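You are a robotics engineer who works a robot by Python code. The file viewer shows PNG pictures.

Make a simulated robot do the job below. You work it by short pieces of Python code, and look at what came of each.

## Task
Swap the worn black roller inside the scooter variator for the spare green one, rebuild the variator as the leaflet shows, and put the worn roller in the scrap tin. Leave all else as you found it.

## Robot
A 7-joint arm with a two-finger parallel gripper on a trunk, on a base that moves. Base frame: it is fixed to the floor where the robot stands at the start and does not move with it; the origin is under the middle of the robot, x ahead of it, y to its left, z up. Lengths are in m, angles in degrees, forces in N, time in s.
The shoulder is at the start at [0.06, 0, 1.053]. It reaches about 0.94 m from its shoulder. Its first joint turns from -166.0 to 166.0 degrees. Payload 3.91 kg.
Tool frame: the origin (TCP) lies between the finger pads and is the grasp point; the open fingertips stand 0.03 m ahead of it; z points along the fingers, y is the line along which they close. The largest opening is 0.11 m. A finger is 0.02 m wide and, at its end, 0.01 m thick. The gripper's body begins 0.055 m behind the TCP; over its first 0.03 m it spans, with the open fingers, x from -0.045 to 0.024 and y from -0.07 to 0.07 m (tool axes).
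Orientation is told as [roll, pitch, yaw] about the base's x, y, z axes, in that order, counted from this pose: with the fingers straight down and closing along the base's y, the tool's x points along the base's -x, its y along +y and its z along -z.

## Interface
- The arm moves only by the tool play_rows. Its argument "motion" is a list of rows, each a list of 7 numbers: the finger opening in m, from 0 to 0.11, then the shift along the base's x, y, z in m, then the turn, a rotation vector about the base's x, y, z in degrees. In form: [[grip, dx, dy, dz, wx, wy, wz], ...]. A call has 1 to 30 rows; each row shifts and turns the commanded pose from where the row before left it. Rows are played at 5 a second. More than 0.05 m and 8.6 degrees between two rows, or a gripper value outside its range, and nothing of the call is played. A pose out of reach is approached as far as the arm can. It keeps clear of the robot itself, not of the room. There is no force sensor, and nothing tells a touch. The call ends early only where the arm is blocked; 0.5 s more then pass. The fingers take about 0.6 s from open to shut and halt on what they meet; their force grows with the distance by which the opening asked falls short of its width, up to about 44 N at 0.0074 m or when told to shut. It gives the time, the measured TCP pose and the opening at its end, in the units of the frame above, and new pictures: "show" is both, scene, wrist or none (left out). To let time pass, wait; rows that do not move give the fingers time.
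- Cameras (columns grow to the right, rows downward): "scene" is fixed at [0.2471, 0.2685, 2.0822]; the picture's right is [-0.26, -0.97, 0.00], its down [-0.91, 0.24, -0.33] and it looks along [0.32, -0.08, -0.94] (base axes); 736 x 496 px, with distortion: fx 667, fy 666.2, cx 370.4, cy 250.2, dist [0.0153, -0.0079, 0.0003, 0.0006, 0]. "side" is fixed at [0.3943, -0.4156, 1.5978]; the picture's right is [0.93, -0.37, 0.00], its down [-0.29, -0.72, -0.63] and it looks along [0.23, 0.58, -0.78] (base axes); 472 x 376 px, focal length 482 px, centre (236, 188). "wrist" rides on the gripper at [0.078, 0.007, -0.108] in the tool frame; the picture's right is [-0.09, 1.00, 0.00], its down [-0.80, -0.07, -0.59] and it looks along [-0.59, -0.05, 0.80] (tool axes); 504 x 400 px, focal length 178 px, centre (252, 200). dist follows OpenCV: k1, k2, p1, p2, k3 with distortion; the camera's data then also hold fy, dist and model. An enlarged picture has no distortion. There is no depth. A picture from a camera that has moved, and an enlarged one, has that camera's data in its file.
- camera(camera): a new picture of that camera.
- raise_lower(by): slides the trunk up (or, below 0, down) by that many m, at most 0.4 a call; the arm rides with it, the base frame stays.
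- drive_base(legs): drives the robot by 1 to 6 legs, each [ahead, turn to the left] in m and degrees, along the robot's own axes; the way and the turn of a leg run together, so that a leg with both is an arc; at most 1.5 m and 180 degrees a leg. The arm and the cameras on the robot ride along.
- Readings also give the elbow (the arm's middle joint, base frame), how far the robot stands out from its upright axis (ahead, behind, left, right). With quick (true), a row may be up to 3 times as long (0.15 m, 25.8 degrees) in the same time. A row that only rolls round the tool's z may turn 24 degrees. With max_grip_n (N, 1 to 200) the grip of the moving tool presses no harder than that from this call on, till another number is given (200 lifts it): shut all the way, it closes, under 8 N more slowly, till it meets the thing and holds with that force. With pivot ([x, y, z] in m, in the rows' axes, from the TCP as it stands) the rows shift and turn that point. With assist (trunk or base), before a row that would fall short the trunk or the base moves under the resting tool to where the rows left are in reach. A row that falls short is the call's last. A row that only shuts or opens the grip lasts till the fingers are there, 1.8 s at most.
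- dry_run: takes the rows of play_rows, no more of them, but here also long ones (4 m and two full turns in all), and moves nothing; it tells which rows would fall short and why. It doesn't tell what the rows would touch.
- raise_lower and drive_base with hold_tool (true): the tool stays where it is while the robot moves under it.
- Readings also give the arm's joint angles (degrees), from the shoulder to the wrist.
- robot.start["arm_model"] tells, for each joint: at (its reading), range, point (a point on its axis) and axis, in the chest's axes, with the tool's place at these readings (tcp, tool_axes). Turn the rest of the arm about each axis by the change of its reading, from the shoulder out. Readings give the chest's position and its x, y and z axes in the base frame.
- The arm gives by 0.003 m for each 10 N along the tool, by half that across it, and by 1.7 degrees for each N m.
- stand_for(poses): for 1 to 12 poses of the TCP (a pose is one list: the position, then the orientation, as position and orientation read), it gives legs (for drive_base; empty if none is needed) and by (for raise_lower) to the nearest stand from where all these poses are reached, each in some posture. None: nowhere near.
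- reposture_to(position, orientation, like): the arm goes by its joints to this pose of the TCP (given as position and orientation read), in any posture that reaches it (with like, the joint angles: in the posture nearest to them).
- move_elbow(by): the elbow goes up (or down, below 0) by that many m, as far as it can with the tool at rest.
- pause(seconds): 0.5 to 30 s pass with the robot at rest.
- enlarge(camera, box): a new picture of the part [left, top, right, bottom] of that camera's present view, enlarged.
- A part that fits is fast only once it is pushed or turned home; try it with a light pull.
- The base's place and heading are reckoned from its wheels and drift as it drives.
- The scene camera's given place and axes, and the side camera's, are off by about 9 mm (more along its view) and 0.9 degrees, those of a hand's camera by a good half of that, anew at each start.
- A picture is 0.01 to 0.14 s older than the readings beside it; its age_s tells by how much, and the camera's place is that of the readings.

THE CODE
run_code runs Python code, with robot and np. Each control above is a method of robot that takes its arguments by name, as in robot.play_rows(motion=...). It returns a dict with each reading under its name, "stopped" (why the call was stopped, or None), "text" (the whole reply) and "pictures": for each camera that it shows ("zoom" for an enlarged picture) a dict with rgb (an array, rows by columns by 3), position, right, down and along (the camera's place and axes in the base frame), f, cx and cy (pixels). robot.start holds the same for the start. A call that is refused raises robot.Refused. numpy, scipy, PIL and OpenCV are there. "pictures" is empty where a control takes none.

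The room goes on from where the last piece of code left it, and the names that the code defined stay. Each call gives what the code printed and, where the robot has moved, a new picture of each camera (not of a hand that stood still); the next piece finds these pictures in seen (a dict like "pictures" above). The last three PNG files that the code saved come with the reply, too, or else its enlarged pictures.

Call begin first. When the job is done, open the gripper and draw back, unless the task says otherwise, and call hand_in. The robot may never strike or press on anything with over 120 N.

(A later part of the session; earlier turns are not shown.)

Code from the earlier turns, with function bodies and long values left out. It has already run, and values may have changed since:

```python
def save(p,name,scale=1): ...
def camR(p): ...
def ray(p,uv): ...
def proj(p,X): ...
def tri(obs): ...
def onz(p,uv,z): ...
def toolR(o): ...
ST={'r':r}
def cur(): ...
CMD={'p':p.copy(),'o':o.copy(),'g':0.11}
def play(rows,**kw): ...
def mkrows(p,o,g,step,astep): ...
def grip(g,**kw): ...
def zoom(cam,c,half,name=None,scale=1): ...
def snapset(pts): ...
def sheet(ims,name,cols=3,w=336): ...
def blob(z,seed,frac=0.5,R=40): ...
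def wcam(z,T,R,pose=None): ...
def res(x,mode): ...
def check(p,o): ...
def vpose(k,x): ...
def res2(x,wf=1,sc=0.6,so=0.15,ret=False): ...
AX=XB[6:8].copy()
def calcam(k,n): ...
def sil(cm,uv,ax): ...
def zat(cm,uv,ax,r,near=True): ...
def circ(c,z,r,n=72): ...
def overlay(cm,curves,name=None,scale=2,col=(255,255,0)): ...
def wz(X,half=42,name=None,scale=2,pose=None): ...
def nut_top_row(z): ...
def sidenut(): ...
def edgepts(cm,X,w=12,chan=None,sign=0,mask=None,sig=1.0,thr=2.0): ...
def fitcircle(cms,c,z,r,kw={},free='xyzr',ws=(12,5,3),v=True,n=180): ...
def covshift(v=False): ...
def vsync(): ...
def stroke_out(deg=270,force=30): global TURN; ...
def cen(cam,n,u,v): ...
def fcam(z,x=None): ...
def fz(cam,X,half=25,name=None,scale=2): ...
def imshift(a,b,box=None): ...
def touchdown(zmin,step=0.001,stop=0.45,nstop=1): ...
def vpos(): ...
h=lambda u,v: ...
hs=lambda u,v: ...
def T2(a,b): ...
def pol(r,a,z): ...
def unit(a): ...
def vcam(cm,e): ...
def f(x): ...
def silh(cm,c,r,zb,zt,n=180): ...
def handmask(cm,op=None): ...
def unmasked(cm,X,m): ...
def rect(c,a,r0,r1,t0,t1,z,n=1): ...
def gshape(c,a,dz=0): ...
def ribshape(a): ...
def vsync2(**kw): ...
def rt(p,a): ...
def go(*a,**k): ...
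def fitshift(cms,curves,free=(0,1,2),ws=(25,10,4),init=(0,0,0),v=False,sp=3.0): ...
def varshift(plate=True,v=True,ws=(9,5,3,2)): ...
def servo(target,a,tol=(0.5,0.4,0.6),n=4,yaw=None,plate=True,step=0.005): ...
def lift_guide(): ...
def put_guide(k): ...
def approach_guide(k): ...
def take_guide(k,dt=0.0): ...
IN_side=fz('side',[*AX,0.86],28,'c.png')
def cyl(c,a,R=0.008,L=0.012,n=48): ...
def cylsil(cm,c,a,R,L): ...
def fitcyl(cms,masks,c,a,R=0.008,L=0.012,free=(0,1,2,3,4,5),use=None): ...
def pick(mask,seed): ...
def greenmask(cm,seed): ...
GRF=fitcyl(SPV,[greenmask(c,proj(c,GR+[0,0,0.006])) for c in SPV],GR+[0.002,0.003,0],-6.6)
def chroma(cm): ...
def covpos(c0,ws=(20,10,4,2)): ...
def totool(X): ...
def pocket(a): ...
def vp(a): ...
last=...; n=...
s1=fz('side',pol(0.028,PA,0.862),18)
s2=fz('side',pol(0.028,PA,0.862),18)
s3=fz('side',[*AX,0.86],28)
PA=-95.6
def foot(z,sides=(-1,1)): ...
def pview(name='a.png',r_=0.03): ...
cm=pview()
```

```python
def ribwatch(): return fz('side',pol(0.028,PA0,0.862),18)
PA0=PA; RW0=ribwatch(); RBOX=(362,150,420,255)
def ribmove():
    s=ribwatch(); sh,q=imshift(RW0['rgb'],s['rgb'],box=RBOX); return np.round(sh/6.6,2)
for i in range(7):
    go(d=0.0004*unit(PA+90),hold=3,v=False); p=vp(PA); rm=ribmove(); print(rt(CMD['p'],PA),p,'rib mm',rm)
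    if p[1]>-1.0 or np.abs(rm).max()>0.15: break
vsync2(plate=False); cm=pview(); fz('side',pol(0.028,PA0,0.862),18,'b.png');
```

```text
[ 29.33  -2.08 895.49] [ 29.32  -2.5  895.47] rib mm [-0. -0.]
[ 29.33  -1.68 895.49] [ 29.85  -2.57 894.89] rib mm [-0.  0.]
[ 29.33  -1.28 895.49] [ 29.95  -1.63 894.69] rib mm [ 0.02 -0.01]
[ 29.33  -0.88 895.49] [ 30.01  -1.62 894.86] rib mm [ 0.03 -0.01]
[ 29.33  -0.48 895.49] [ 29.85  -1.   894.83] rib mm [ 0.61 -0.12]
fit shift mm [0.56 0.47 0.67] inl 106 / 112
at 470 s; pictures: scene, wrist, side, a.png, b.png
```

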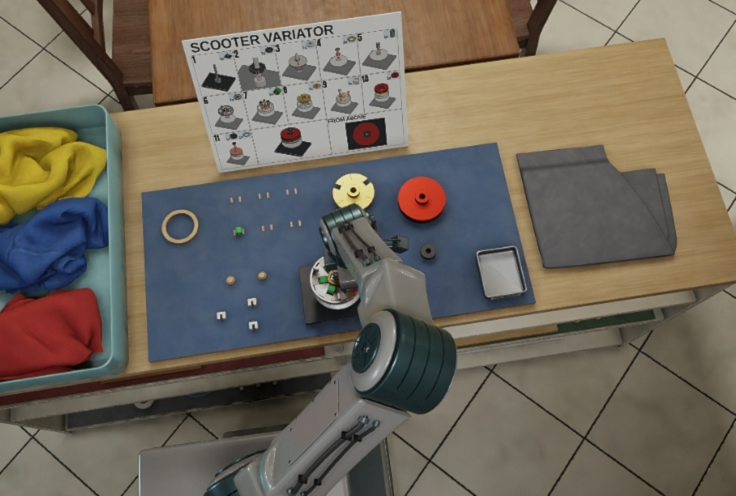

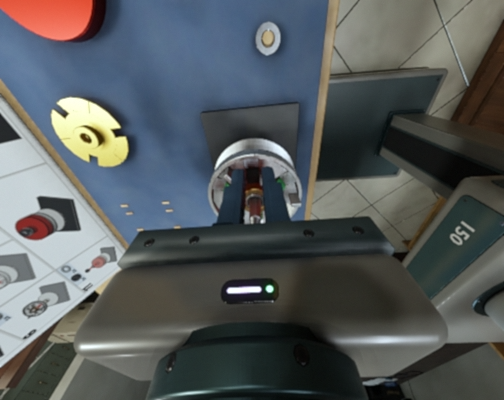

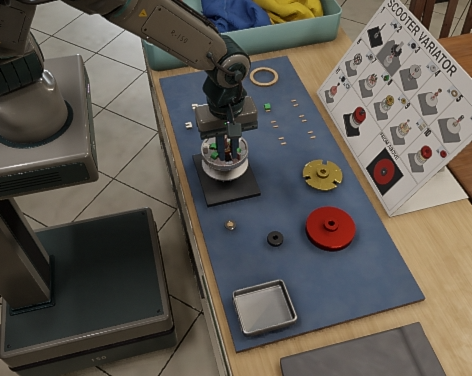

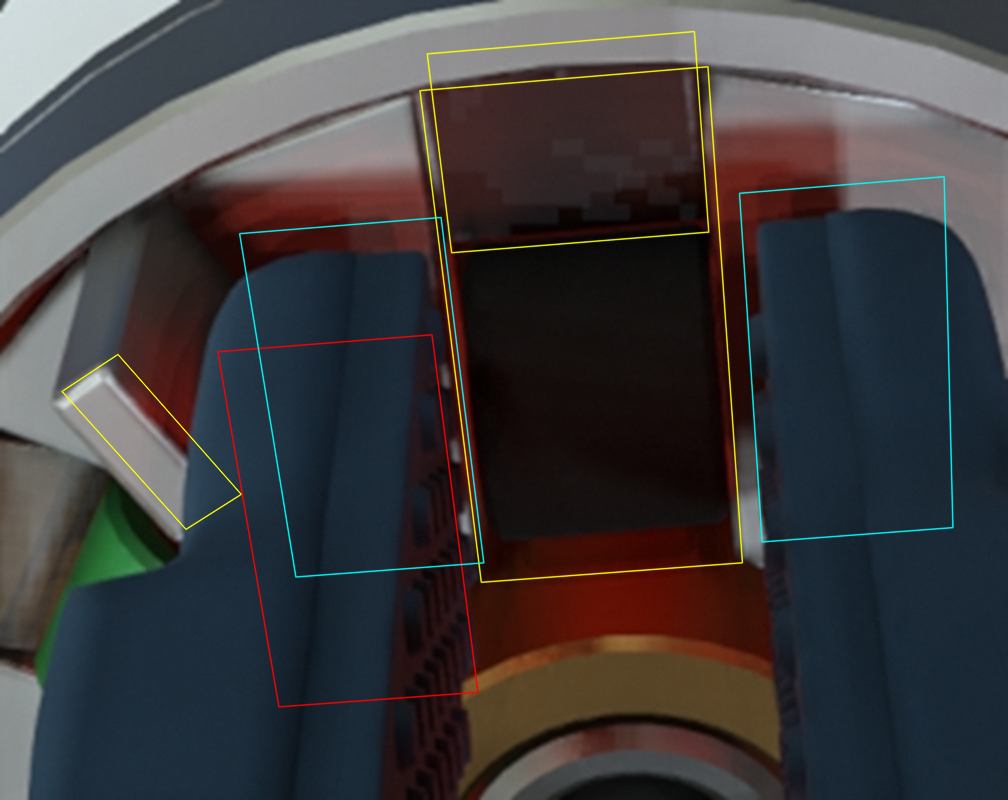

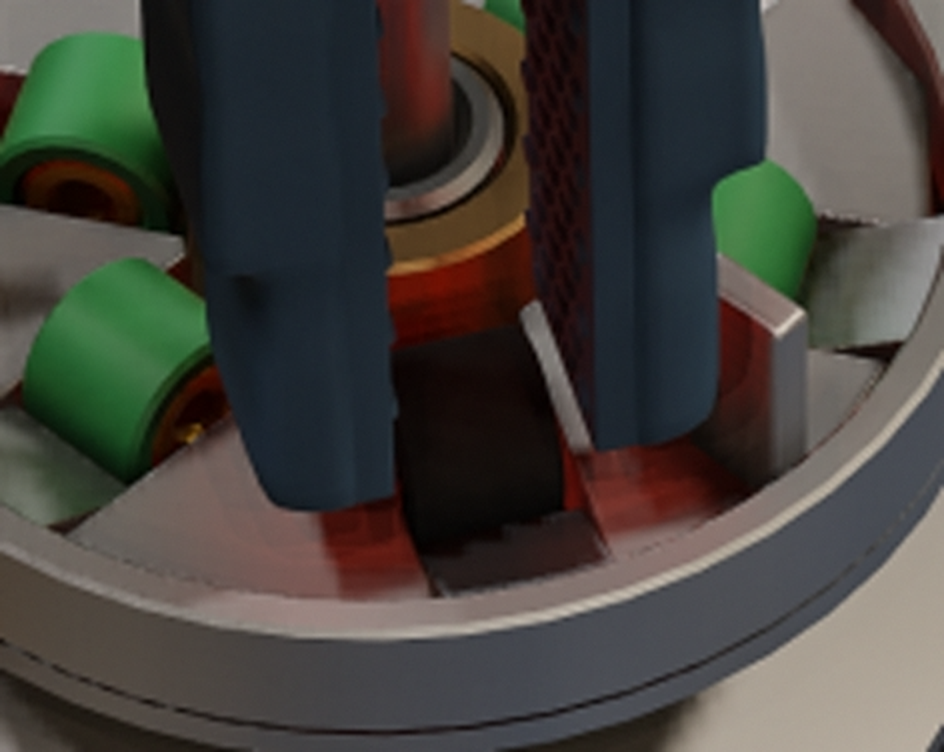

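```python
RW0=ribwatch(); RBOX=(372,150,420,255)
for i in range(6):
    go(d=np.array([0,0,-0.0012])+0.00008*unit(PA+90),step=0.0006,hold=3,v=False); p=vp(PA); rm=ribmove(); print(rt(CMD['p'],PA),p,'rib mm',rm)
    if rm[1]>0.5 or p[2]<887.9: break
cm=pview(); fz('side',pol(0.028,PA0,0.862),18,'b.png');
```

```text
[ 29.85  -0.91 893.62] [ 29.92  -1.04 893.81] rib mm [-0.01 -0.04]
[ 29.85  -0.83 892.42] [ 29.95  -1.07 892.79] rib mm [-0.02 -0.04]
[ 29.85  -0.75 891.22] [ 30.03  -1.11 891.82] rib mm [-0.03 -0.04]
[ 29.85  -0.67 890.02] [ 30.04  -1.1  890.75] rib mm [-0.03 -0.04]
[ 29.85  -0.59 888.82] [ 29.22  -1.07 889.59] rib mm [-0.03 -0.07]
[ 29.85  -0.51 887.62] [ 29.23  -1.06 888.61] rib mm [-0.02 -0.06]
at 478 s; pictures: scene, wrist, side, a.png, b.png
```

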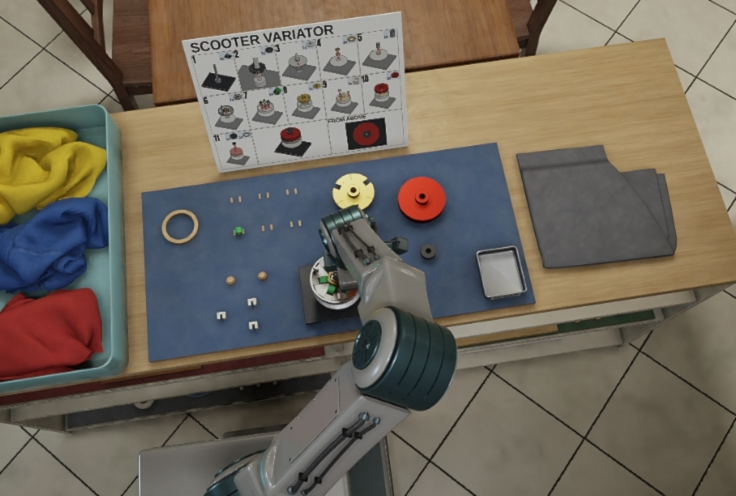

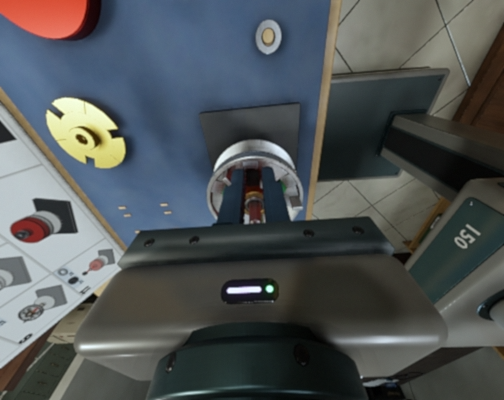

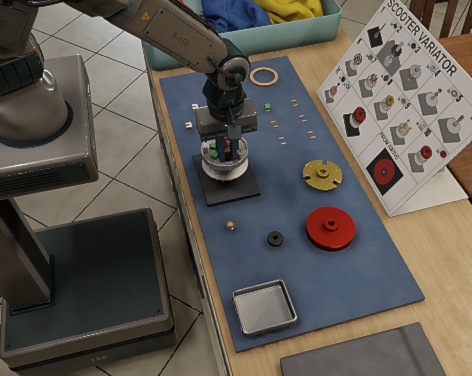

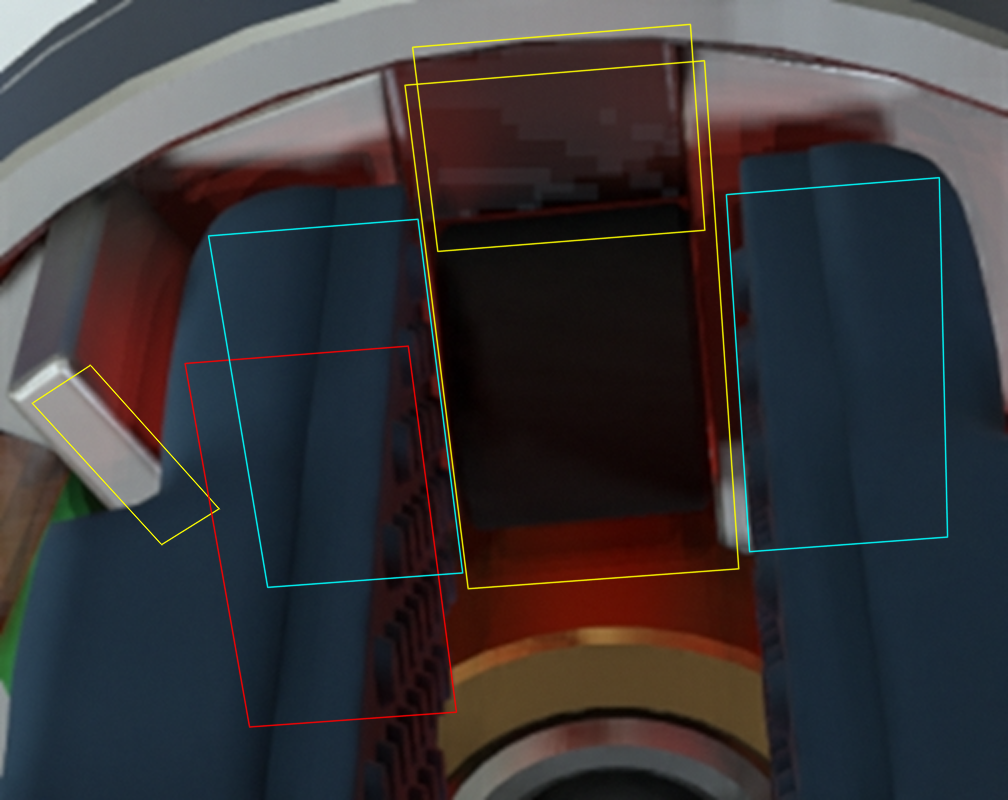

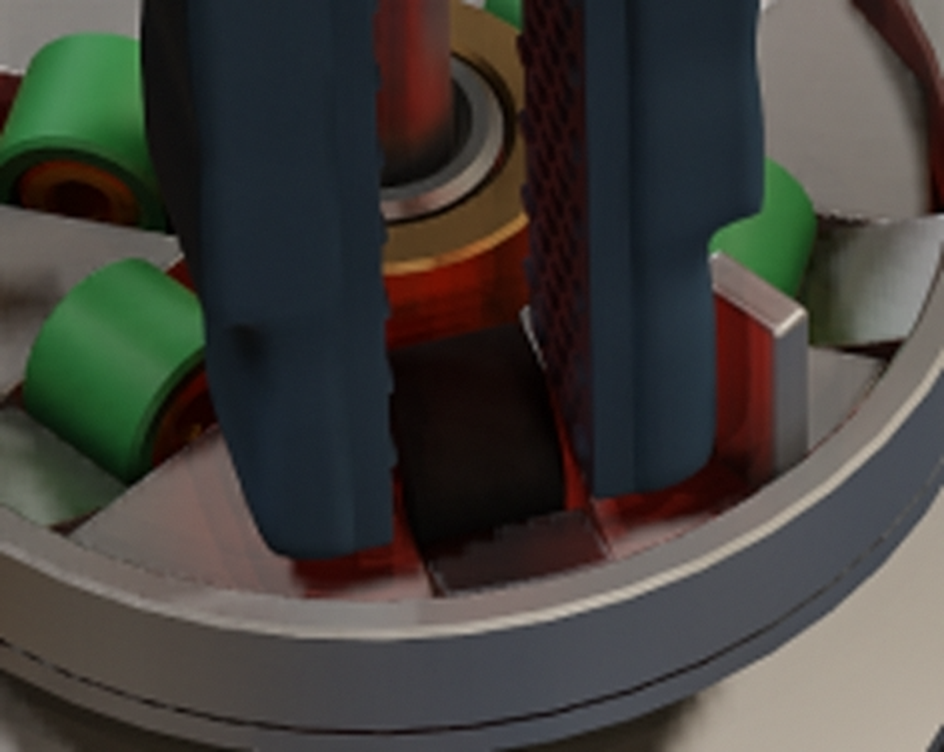

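```python
go(d=[0,0,-0.001],step=0.0005,hold=3,v=False); print(vp(PA),ribmove())
r=grip(0.0,max_grip_n=12); BKSEAT=vp(PA); print(BKSEAT,ribmove()); c0=wz(pol(0.03,PA,0.862),27); BKSEAT_IMG=c0
for i in range(4):
    go(d=[0,0,0.0015],step=0.0007,hold=2,v=False); rm=ribmove(); print(vp(PA),rm)
    if rm[1]<-0.8: break
c1=wz(pol(0.03,PA,0.862),27); sheet([c0,c1],'a.png',cols=2,w=700); fz('side',pol(0.028,PA0,0.862),18,'b.png');
```

```text
[ 29.26  -1.09 887.59] [-0.03 -0.06]
grip 0.0 -> 0.0122 err mm [-1.3  0.5 -1.8] None
[ 28.97  -0.86 887.38] [-0.79  0.68]
[ 29.26  -0.92 888.2 ] [-0.74  0.48]
[ 29.3   -0.82 889.19] [-0.74  0.48]
[ 29.14  -0.74 891.08] [-0.73  0.47]
[ 29.24  -0.63 892.83] [-0.92  0.67]
at 484 s; pictures: scene, wrist, side, a.png, b.png
```

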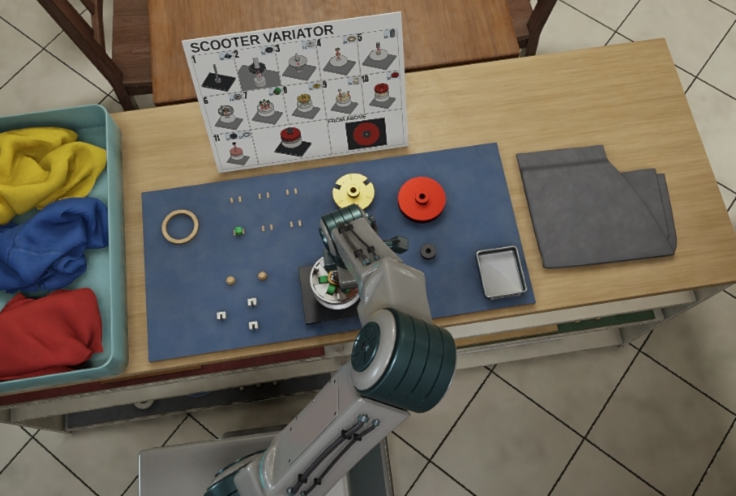

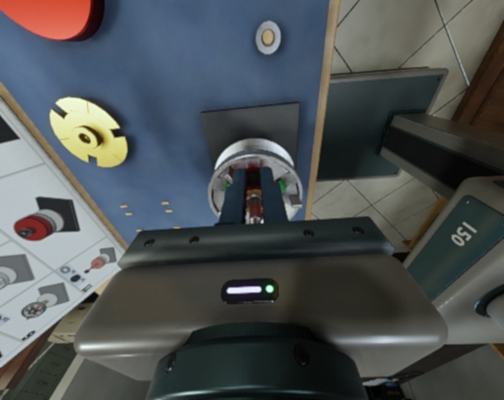

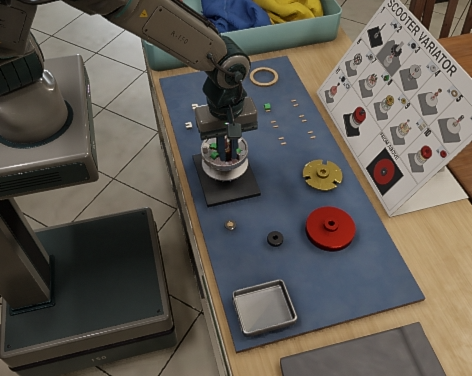

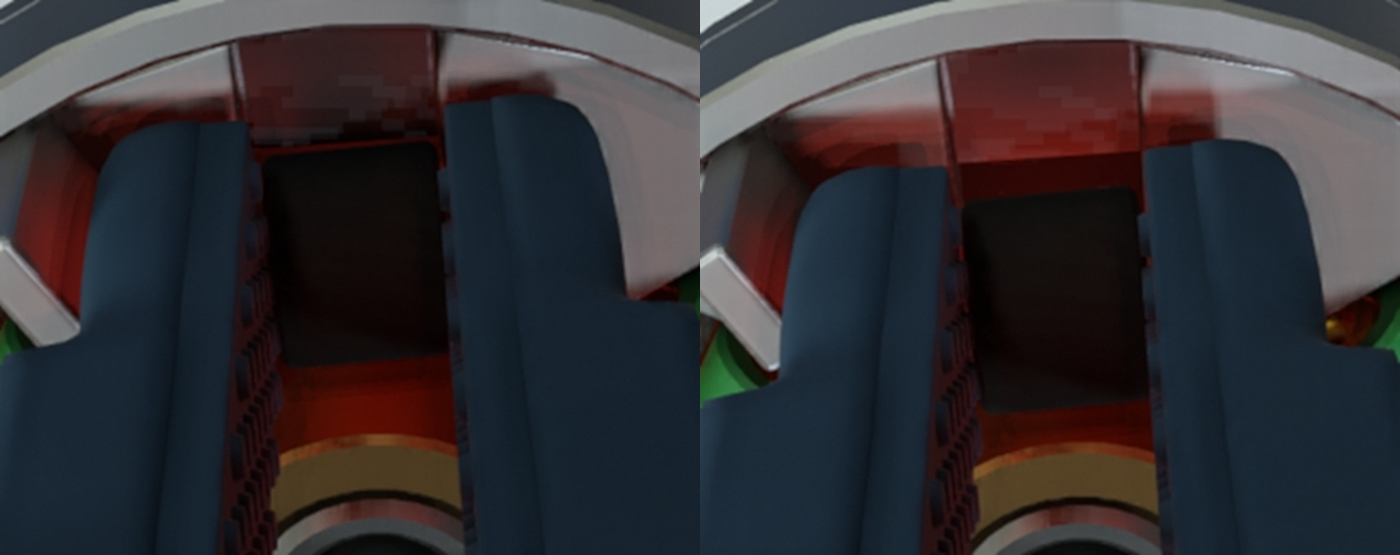

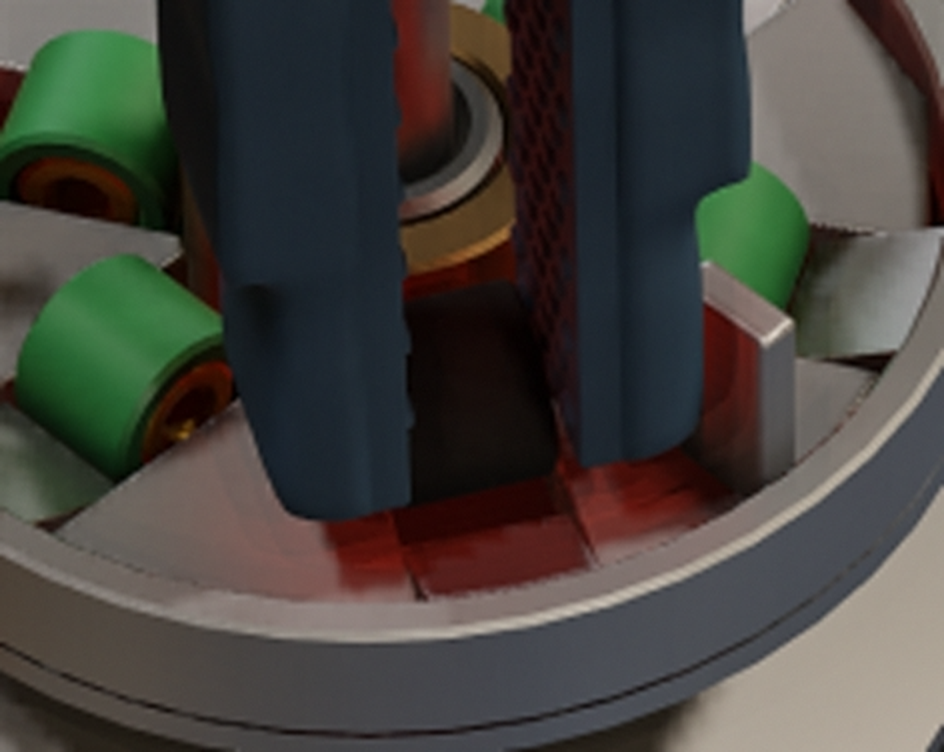

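```python
go(d=[0,0,0.004],step=0.001,hold=2,v=False); print(ribmove())
go(d=np.array([0,0,0.004])-0.001*unit(PA+90),step=0.001,hold=1,v=False); go(d=[0,0,0.012],step=0.003,v=False); print(ribmove())
go(d=[0,0,0.045],step=0.012)
ts=fz('side',[0.575,-0.075,0.77],45,'a.png'); 
go([0.60,0.05,0.955],yaw=30,step=0.025)
tc=fz('scene',[0.575,-0.075,0.77],50,'b.png',1.5); ts=fz('side',[0.575,-0.075,0.77],45,'a.png')
```

```text
[-0.77  0.55]
[-0.77  0.57]
cmd [0.6243 0.2167 0.9576] [ 0.   0.  84.4] err mm [-0.4  0.1 -1.8] [-0.1  0.   0.2] open 0.0122 j7 -81.6
cmd [0.6   0.05  0.955] [ 0.  0. 30.] err mm [-2.  -2.3 -1.3] [-0.1  0.2  0. ] open 0.0122 j7 -54.7
at 491 s; pictures: scene, wrist, side, b.png, a.png
```

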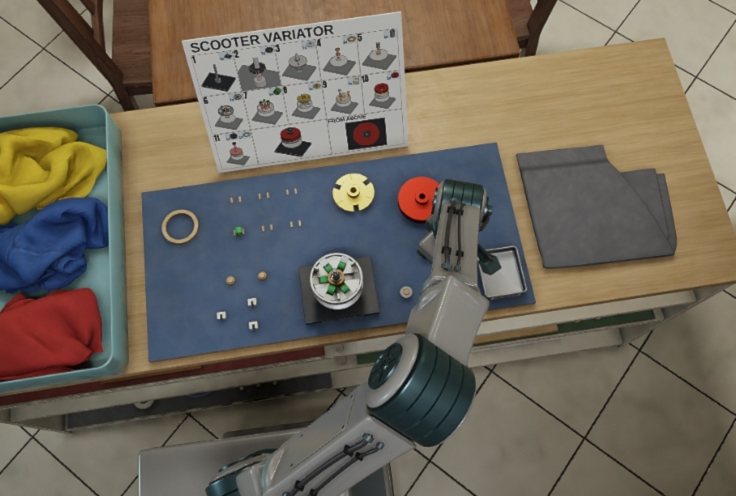

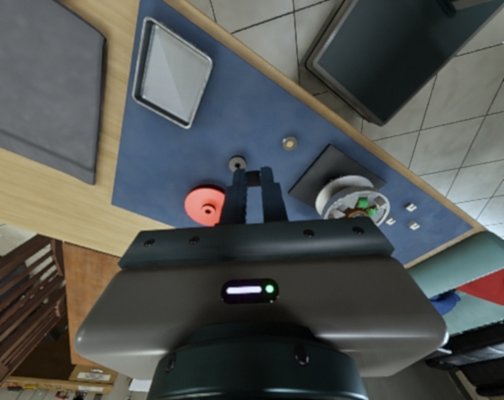

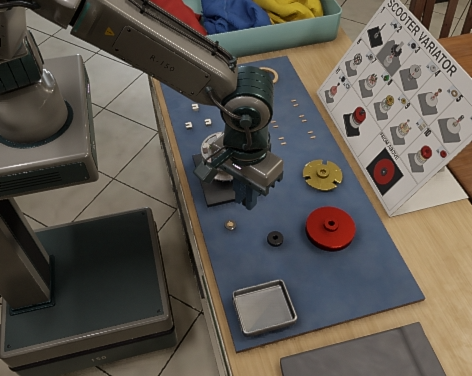

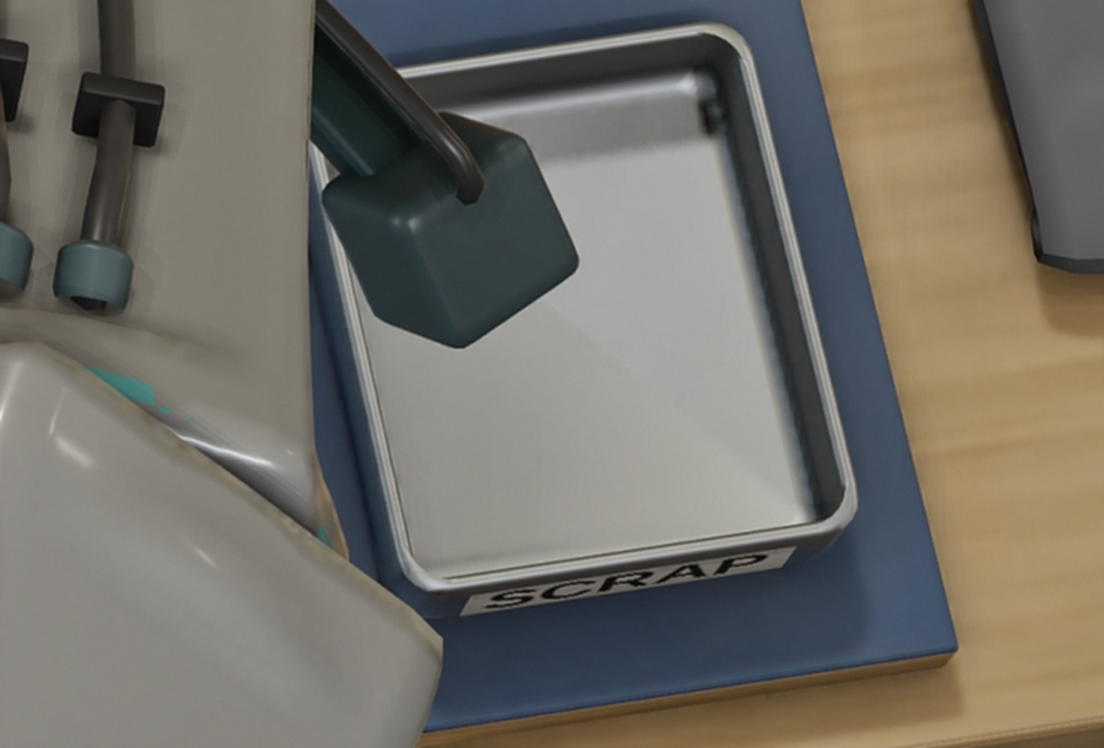

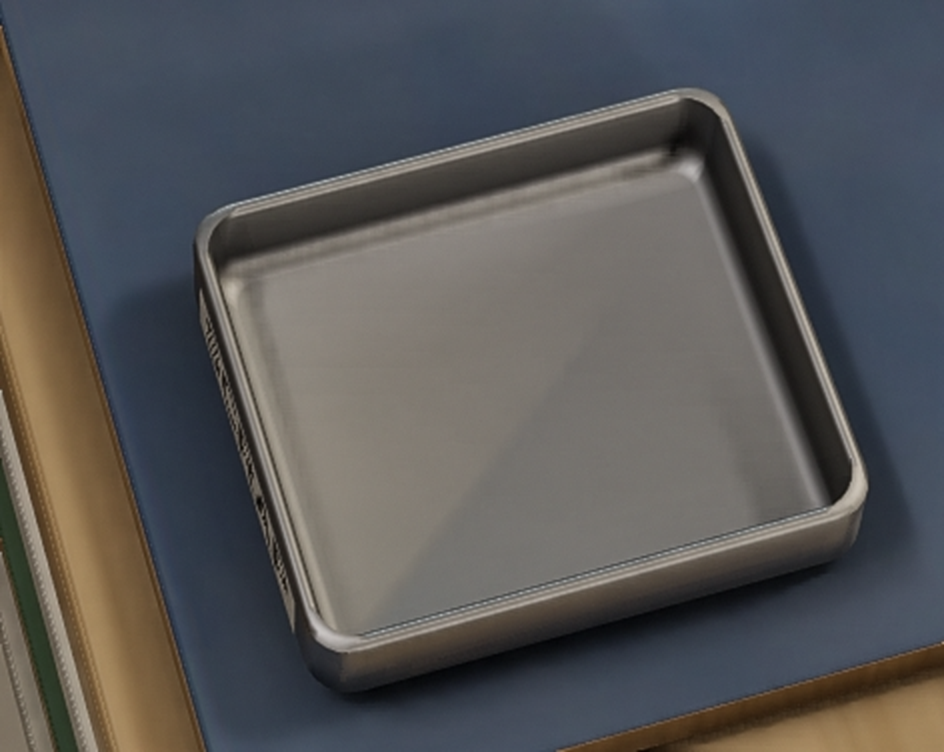

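```python
Q=[tri([(tc,np.array(a)/1.5),(ts,np.array(b)/2)]) for a,b in [((735,38),(853,495)),((845,520),(325,637)),((420,582),(212,220))]]
print(Q); TIN=(Q[0][0]+Q[2][0])/2; print(TIN)
print(check([TIN[0],TIN[1],0.81],[0,0,-6.6]))
go([TIN[0],TIN[1],0.90],yaw=-6.6,step=0.025); go([TIN[0],TIN[1],0.83],step=0.02,v=False); go([TIN[0],TIN[1],0.816],step=0.005,hold=3)
o=touchdown(0.802,step=0.0015,nstop=2)
wz([TIN[0],TIN[1],0.77],60,name='a.png');
```

```text
[(array([ 0.6255, -0.1236,  0.7833]), [0.0003562271652614032, 0.0003562271652613148]), (array([ 0.5328, -0.1141,  0.7831]), [0.0005656664714731483, 0.000565666471473341]), (array([ 0.5412, -0.0365,  0.7835]), [0.00041939787423016445, 0.0004193978742304891])]
[ 0.5834 -0.08    0.7834]
every row is in reach
cmd [ 0.5834 -0.08    0.9   ] [ 0.   0.  -6.6] err mm [-0.9 -0.2 -3.7] [0.2 0.1 0. ] open 0.0122 j7 -33.8
cmd [ 0.5834 -0.08    0.816 ] [ 0.   0.  -6.6] err mm [-1.3 -0.8 -0.2] [0.1 0.1 0.1] open 0.0122 j7 -31.8
touchdown [(np.float64(0.8145), 1.5), (np.float64(0.813), 2.67), (np.float64(0.8115), 1.35), (np.float64(0.81), -0.22), (np.float64(0.8085), 1.95), (np.float64(0.807), 0.74), (np.float64(0.8055), 0.79), (np.float64(0.804), 0.46), (np.float64(0.8025), -0.72)] moved 8.52
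at 502 s; pictures: scene, wrist, side, a.png
```

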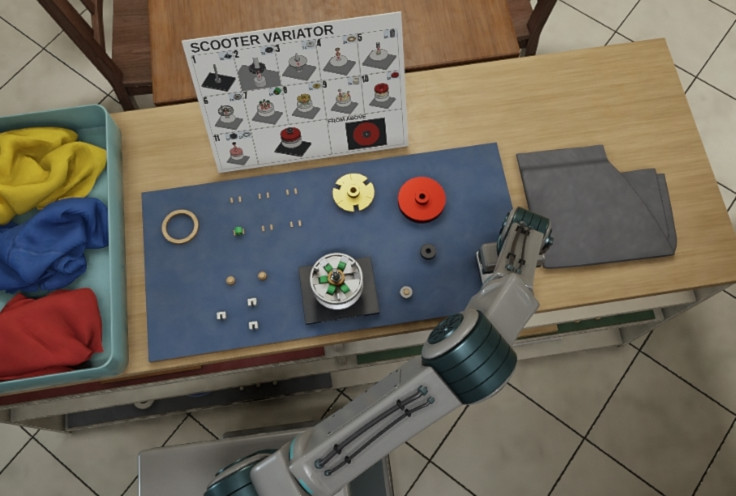

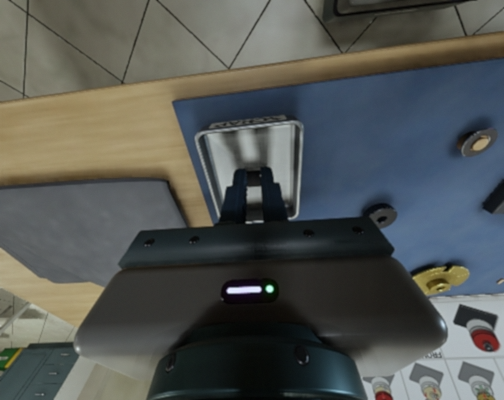

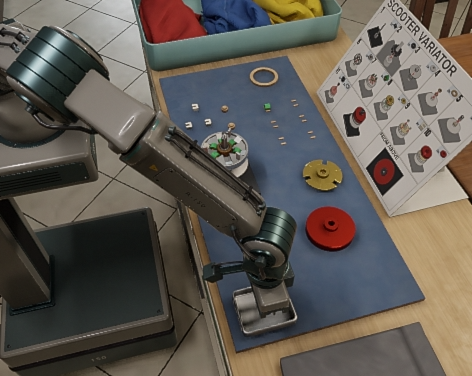

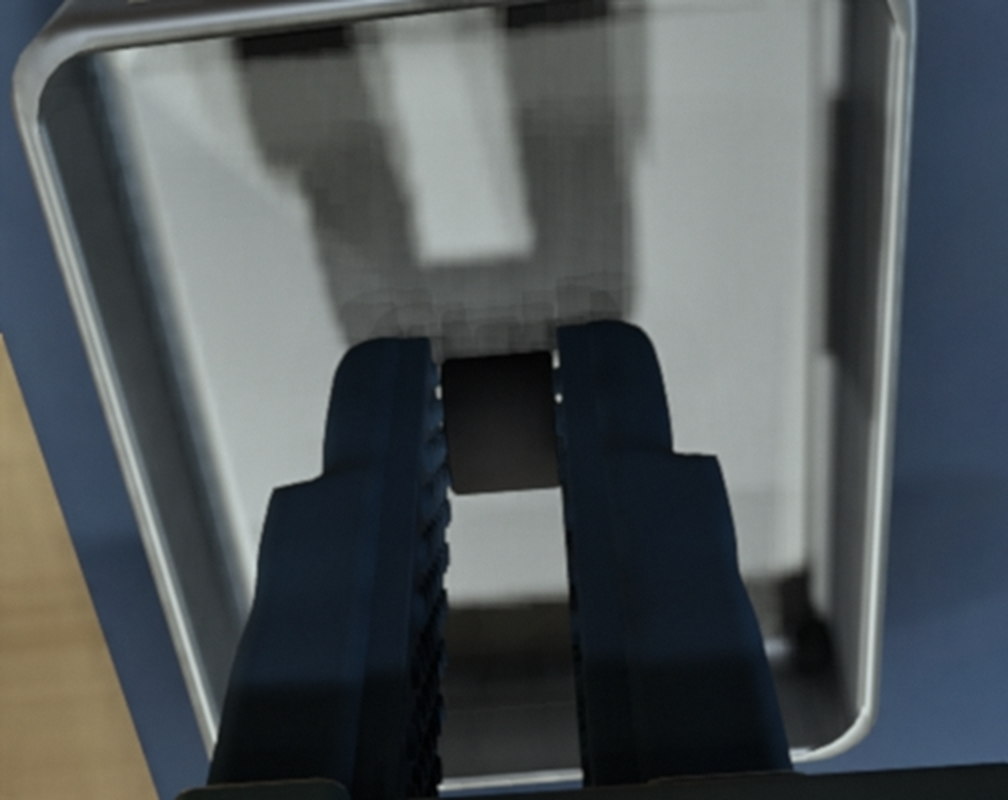

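```python
go(d=[0,0,0.0025],hold=3); grip(0.026); go(d=[0,0,0.035],step=0.008,hold=2)
wz([TIN[0],TIN[1],0.77],60,name='a.png')
go([TIN[0],TIN[1],0.958],v=False); CMD['p']=0.5*(CMD['p']+cur()[0])
GR=GRF[:3]/1000; GRA=GRF[3]
go([0.70,0.25,0.965],yaw=40,v=False); go([GR[0],GR[1],0.958],yaw=GRA+90,v=False); go([GR[0],GR[1],0.84],hold=3)
fz('side',[TIN[0],TIN[1],0.77],45,'b.png')
cm=wz(GR,30); Q=fitcyl([cm],[greenmask(cm,proj(cm,GR+[0,0,0.006]))],GR+[0,0,0.0016],GRA,0.0079,0.0128,free=(0,1,3)); overlay(cm,cyl(Q[:3]/1000,Q[3],0.0079,0.0128),'c.png',col=(255,0,0));
```

```text
cmd [ 0.5834 -0.08    0.805 ] [ 0.   0.  -6.6] err mm [-0.8 -0.7  1.8] [0. 0. 0.] open 0.0122 j7 -31.6
grip 0.026 -> 0.0264 err mm [ 0.3 -0.2 -1.9] None
cmd [ 0.5834 -0.08    0.84  ] [ 0.   0.  -6.6] err mm [-0.8 -0.4 -2.2] [0. 0. 0.] open 0.0264 j7 -32.4
cmd [0.8055 0.42   0.84  ] [ 0.      0.     84.4953] err mm [ 1.3 -0.9 -2.6] [-0.1  0.   0. ] open 0.0264 j7 -49.7
cyl [804.14 422.2  771.4   -5.12   7.9   12.8 ] inl 111 / 140
at 512 s; pictures: scene, wrist, side, a.png, b.png, c.png
```

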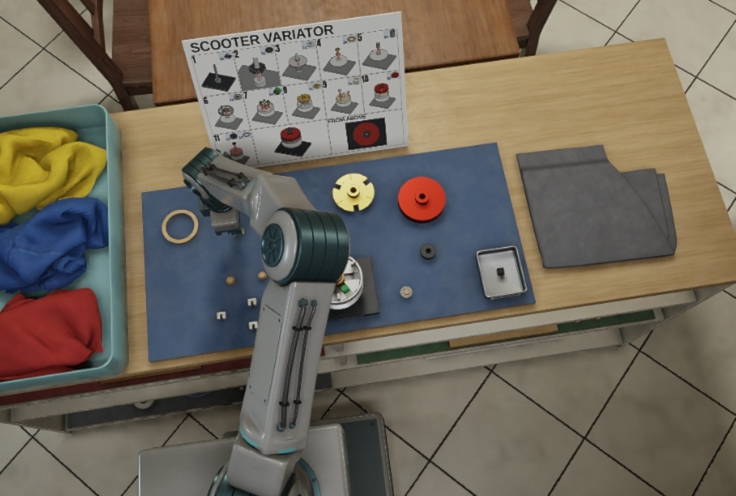

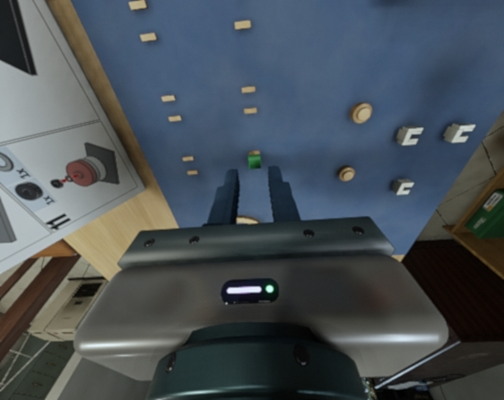

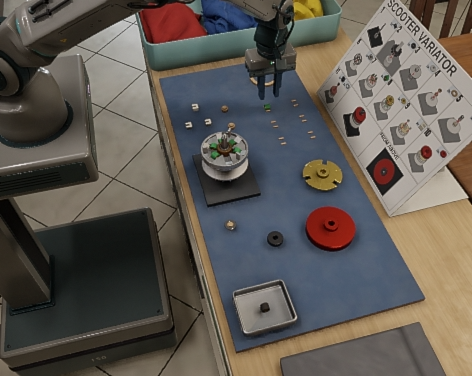

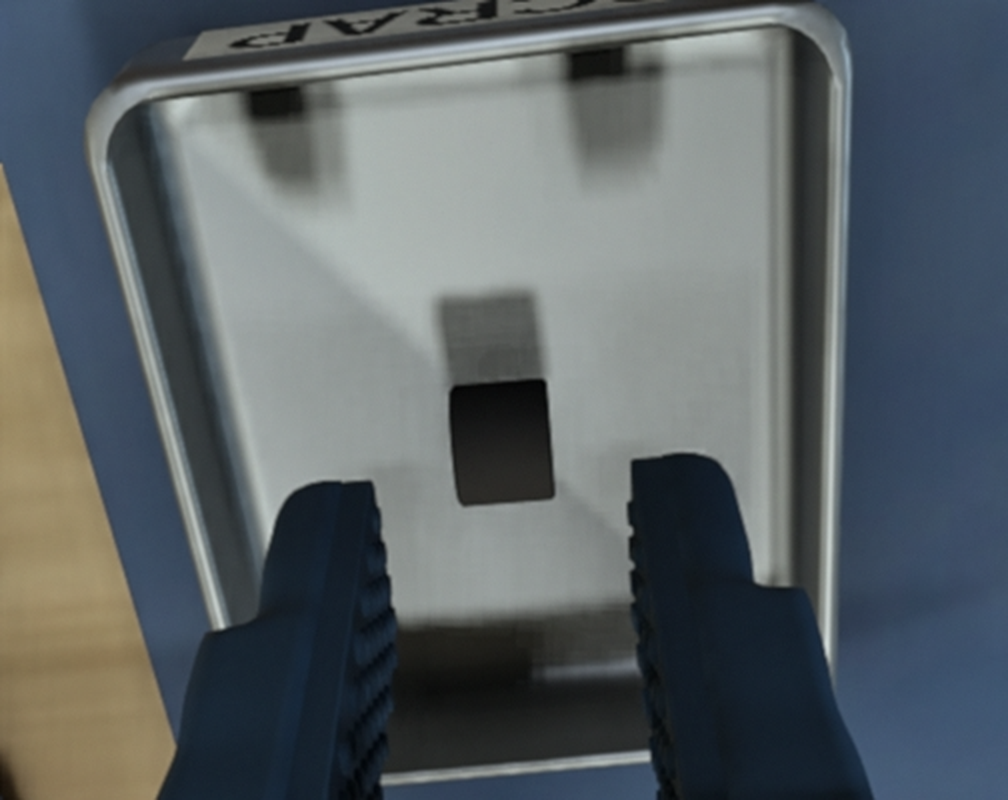

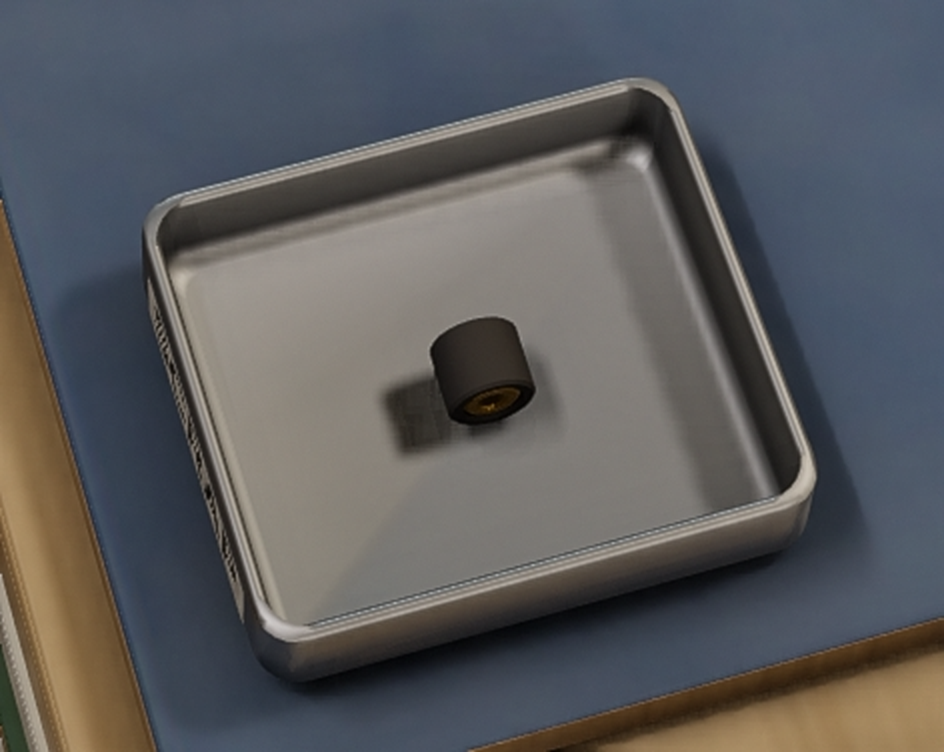

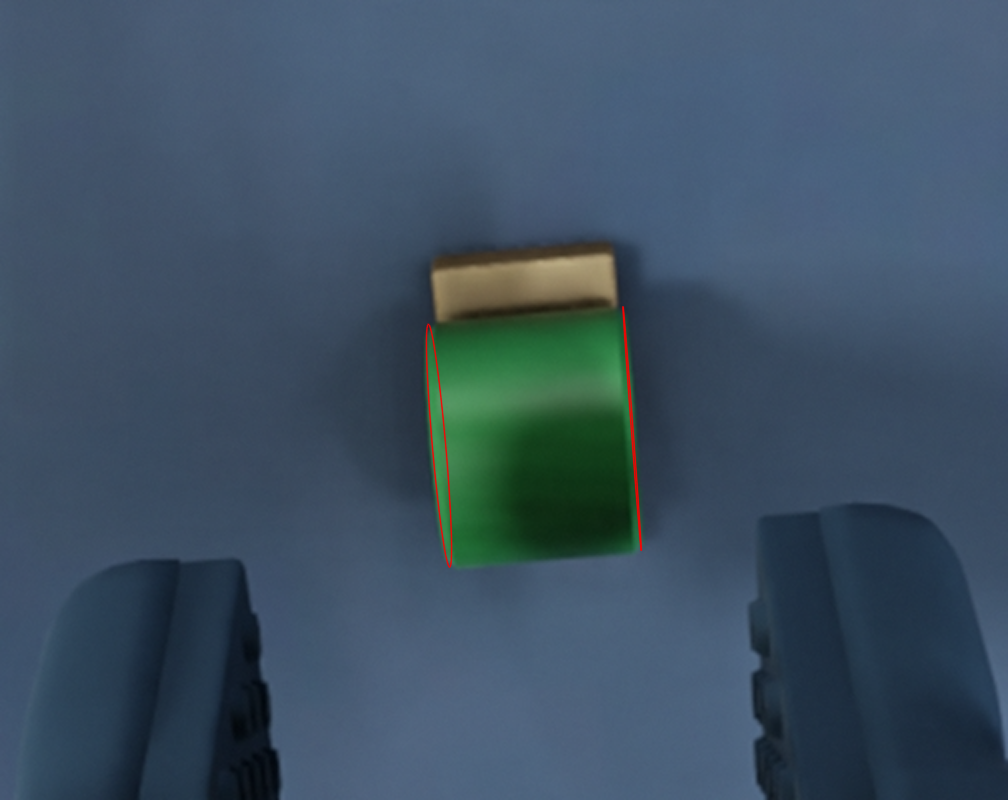

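```python
CMD['p']=0.35*CMD['p']+0.65*cur()[0]
def greenfit(X,free=(0,1,3),a=None):
    cm=wz(X,30); Q=fitcyl([cm],[greenmask(cm,proj(cm,np.array(X)+[0,0,0.005]))],X,GRA if a is None else a,0.0079,0.0128,free=free); return Q,cm
GR=np.array([GR[0],GR[1],0.7714]); Q,cm=greenfit(GR); GR=Q[:3]/1000
go(GR+0.003*unit(GRA-90)+[0,0,0.048],yaw=GRA+90.3,step=0.01,hold=3); Q,cm=greenfit(GR); GR=Q[:3]/1000; print(totool(GR))
go(GR+0.003*unit(GRA-90)+[0,0,0.0334],step=0.005,hold=3); Q,cm=greenfit(GR,free=(0,1,2,3)); print(totool(Q[:3]/1000)); Q,cm=greenfit(GR); print(totool(Q[:3]/1000))
overlay(cm,cyl(Q[:3]/1000,Q[3],0.0079,0.0128),'a.png',col=(255,0,0)); fz('side',GR,14,'b.png');
```

```text
cyl [804.91 420.86 771.4   -5.28   7.9   12.8 ] inl 129 / 140
cmd [0.8046 0.4179 0.8194] [ 0.      0.     84.7953] err mm [ 0.1 -0.3 -0.3] [-0.1 -0.1  0.2] open 0.0264 j7 -48.8
cyl [804.38 419.43 771.4   -6.59   7.9   12.8 ] inl 107 / 147
[-1.5208  0.379  48.    ]
cmd [0.8041 0.4164 0.8048] [ 0.      0.     84.7953] err mm [-0.4 -0.5 -0.4] [-0.1  0.   0.2] open 0.0264 j7 -48.3
cyl [805.55 420.81 769.3   -6.01   7.9   12.8 ] inl 126 / 158
[-4.4814 -1.0613 35.5025]
cyl [805.4  419.63 771.4   -6.7    7.9   12.8 ] inl 116 / 158
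[-3.2953 -1.0164 33.4   ]
at 515 s; pictures: scene, wrist, side, a.png, b.png
```

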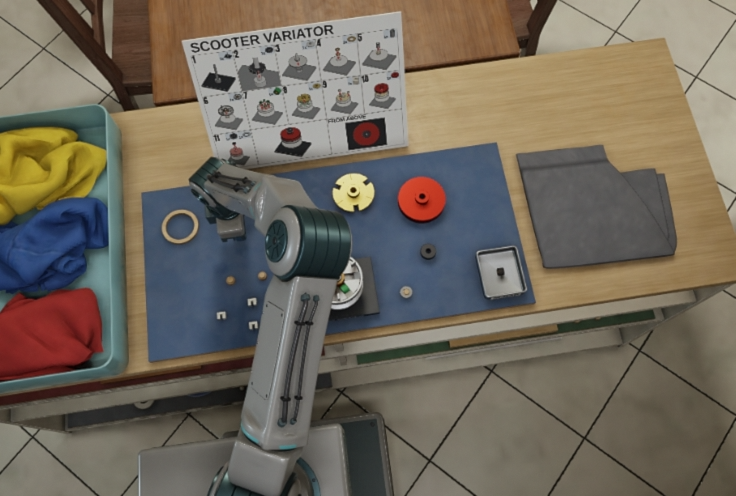

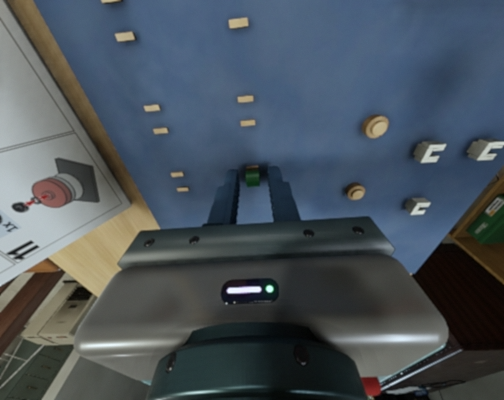

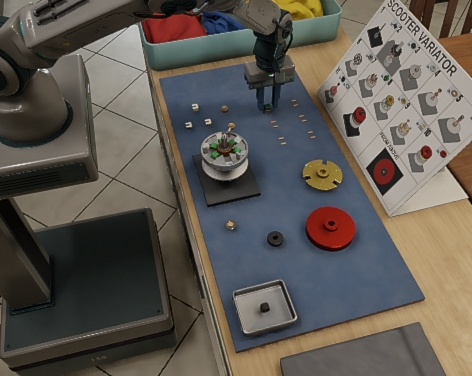

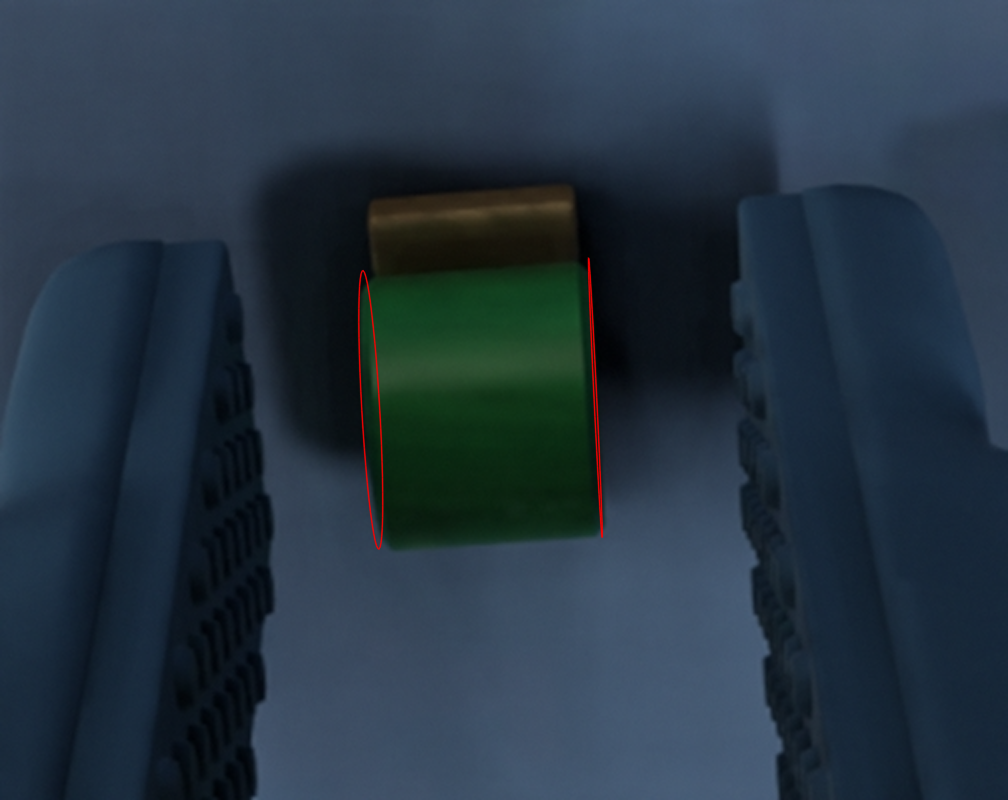

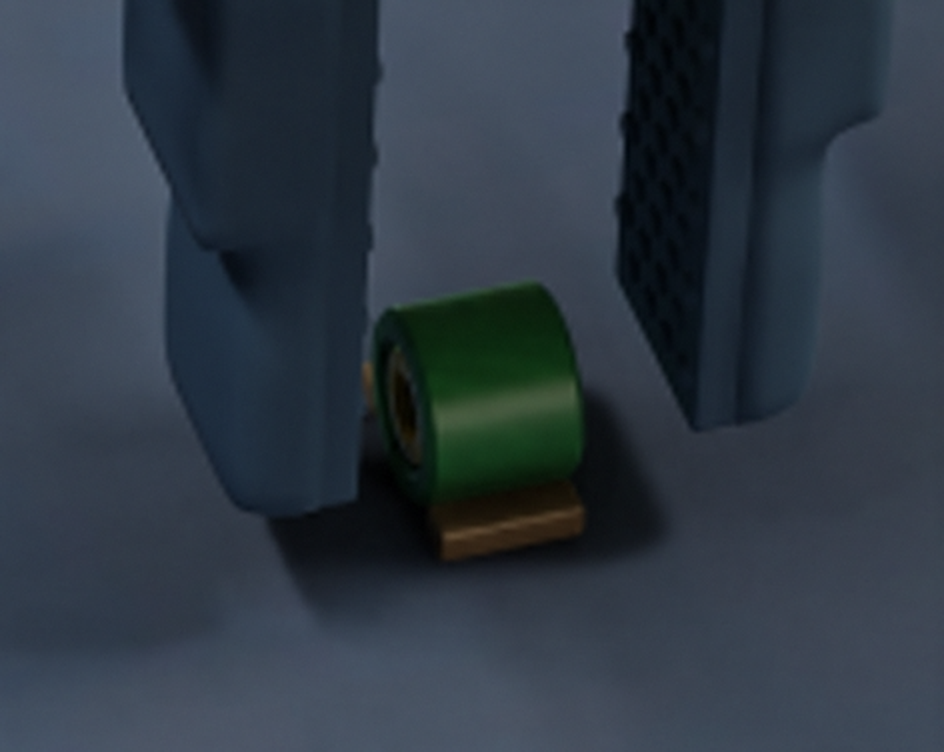

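```python
sv=fz('side',GR,14); Rt=toolR(CMD['o']); op=ST['r']['opening']
kp=[((697,430),(0.0094,-(op/2+0.001),0.0309)),((619,274),(-0.0094,-(op/2+0.001),0.0309)),((357,498),(0.0094,op/2+0.001,0.0309))]
e=np.array([np.array(u)/2-proj(sv,CMD['p']+Rt@np.array(X)) for u,X in kp]); print(e); e=e.mean(0); sv['cx']+=e[0]; sv['cy']+=e[1]
Q=fitcyl([cm,sv],[greenmask(c,proj(c,GR+[0,0,0.005])) for c in (cm,sv)],GR,GRA,0.0079,0.0128,free=(0,1,2,3)); T_=totool(Q[:3]/1000); print(T_)
overlay(sv,cyl(Q[:3]/1000,Q[3],0.0079,0.0128),'a.png',col=(255,0,0));
```

```text
[[5.2244 7.1179]
 [4.0337 5.9237]
 [6.8482 6.5148]]
cyl [805.6  421.25 768.51  -6.02   7.9   12.8 ] inl 206 / 319
[-4.9263 -1.0699 36.2926]
at 515 s; pictures: a.png
```

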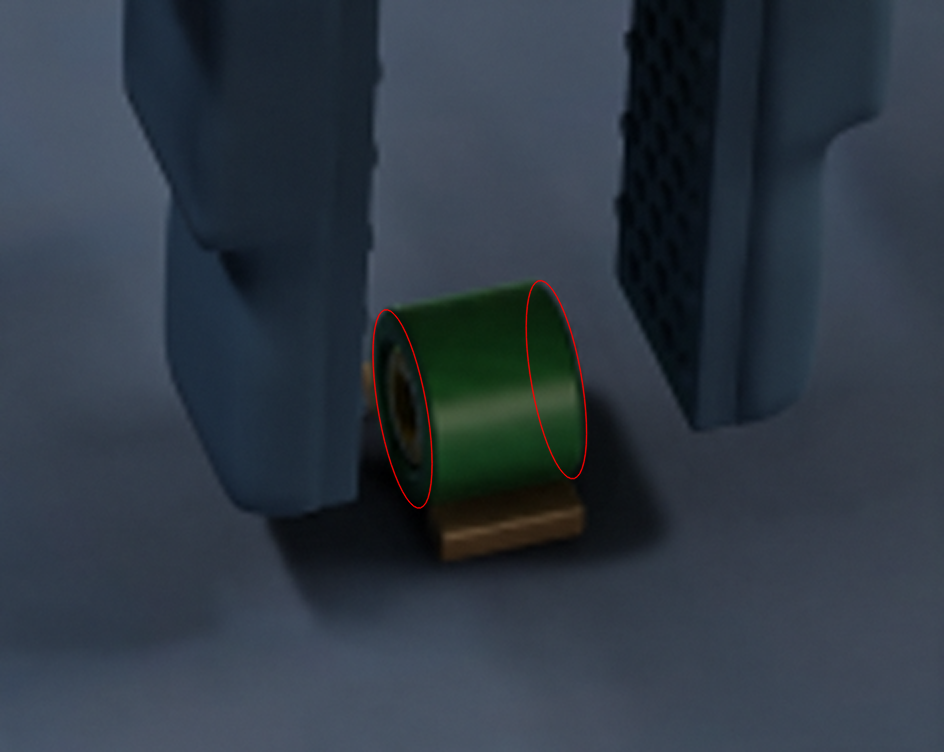

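```python
go(d=Rt@np.array([-0.0017,-0.00105,0.0030]),yaw=84.2,step=0.0015,hold=3)
def inhand():
    X=CMD['p']+toolR(CMD['o'])@[-0.003,0,0.033]; Q,cm=greenfit(X,free=(0,1,2,3),a=CMD['o'][2]-90); print('in tool',totool(Q[:3]/1000)); return Q,cm
Q,c0=inhand(); r=grip(0.0,max_grip_n=14)
go(d=[0,0,0.012],step=0.003,hold=2); Q,c1=inhand(); s=fz('side',CMD['p']-[0,0,0.033],14)
sheet([c0,overlay(c1,cyl(Q[:3]/1000,Q[3],0.0079,0.0128),col=(255,0,0)),s],'a.png',cols=3,w=520)
```

```text
cmd [0.8053 0.418  0.8018] [ 0.   0.  84.2] err mm [-2.   0.3  0. ] [-0.2  0.   0.4] open 0.0264 j7 -47.6
cyl [805.63 420.93 768.37  -5.89   7.9   12.8 ] inl 125 / 160
in tool [-2.9101 -0.0421 33.4307]
grip 0.0 -> 0.0123 err mm [-1.7  0.3 -0.4] None
cmd [0.8053 0.418  0.8138] [ 0.   0.  84.2] err mm [-0.8 -1.   0.2] [-0.2  0.   0.4] open 0.0123 j7 -48.3
cyl [806.07 422.92 777.55  -5.98   7.9   12.8 ] inl 108 / 160
in tool [-4.9363 -0.2798 36.254 ]
at 519 s; pictures: scene, wrist, side, a.png
```

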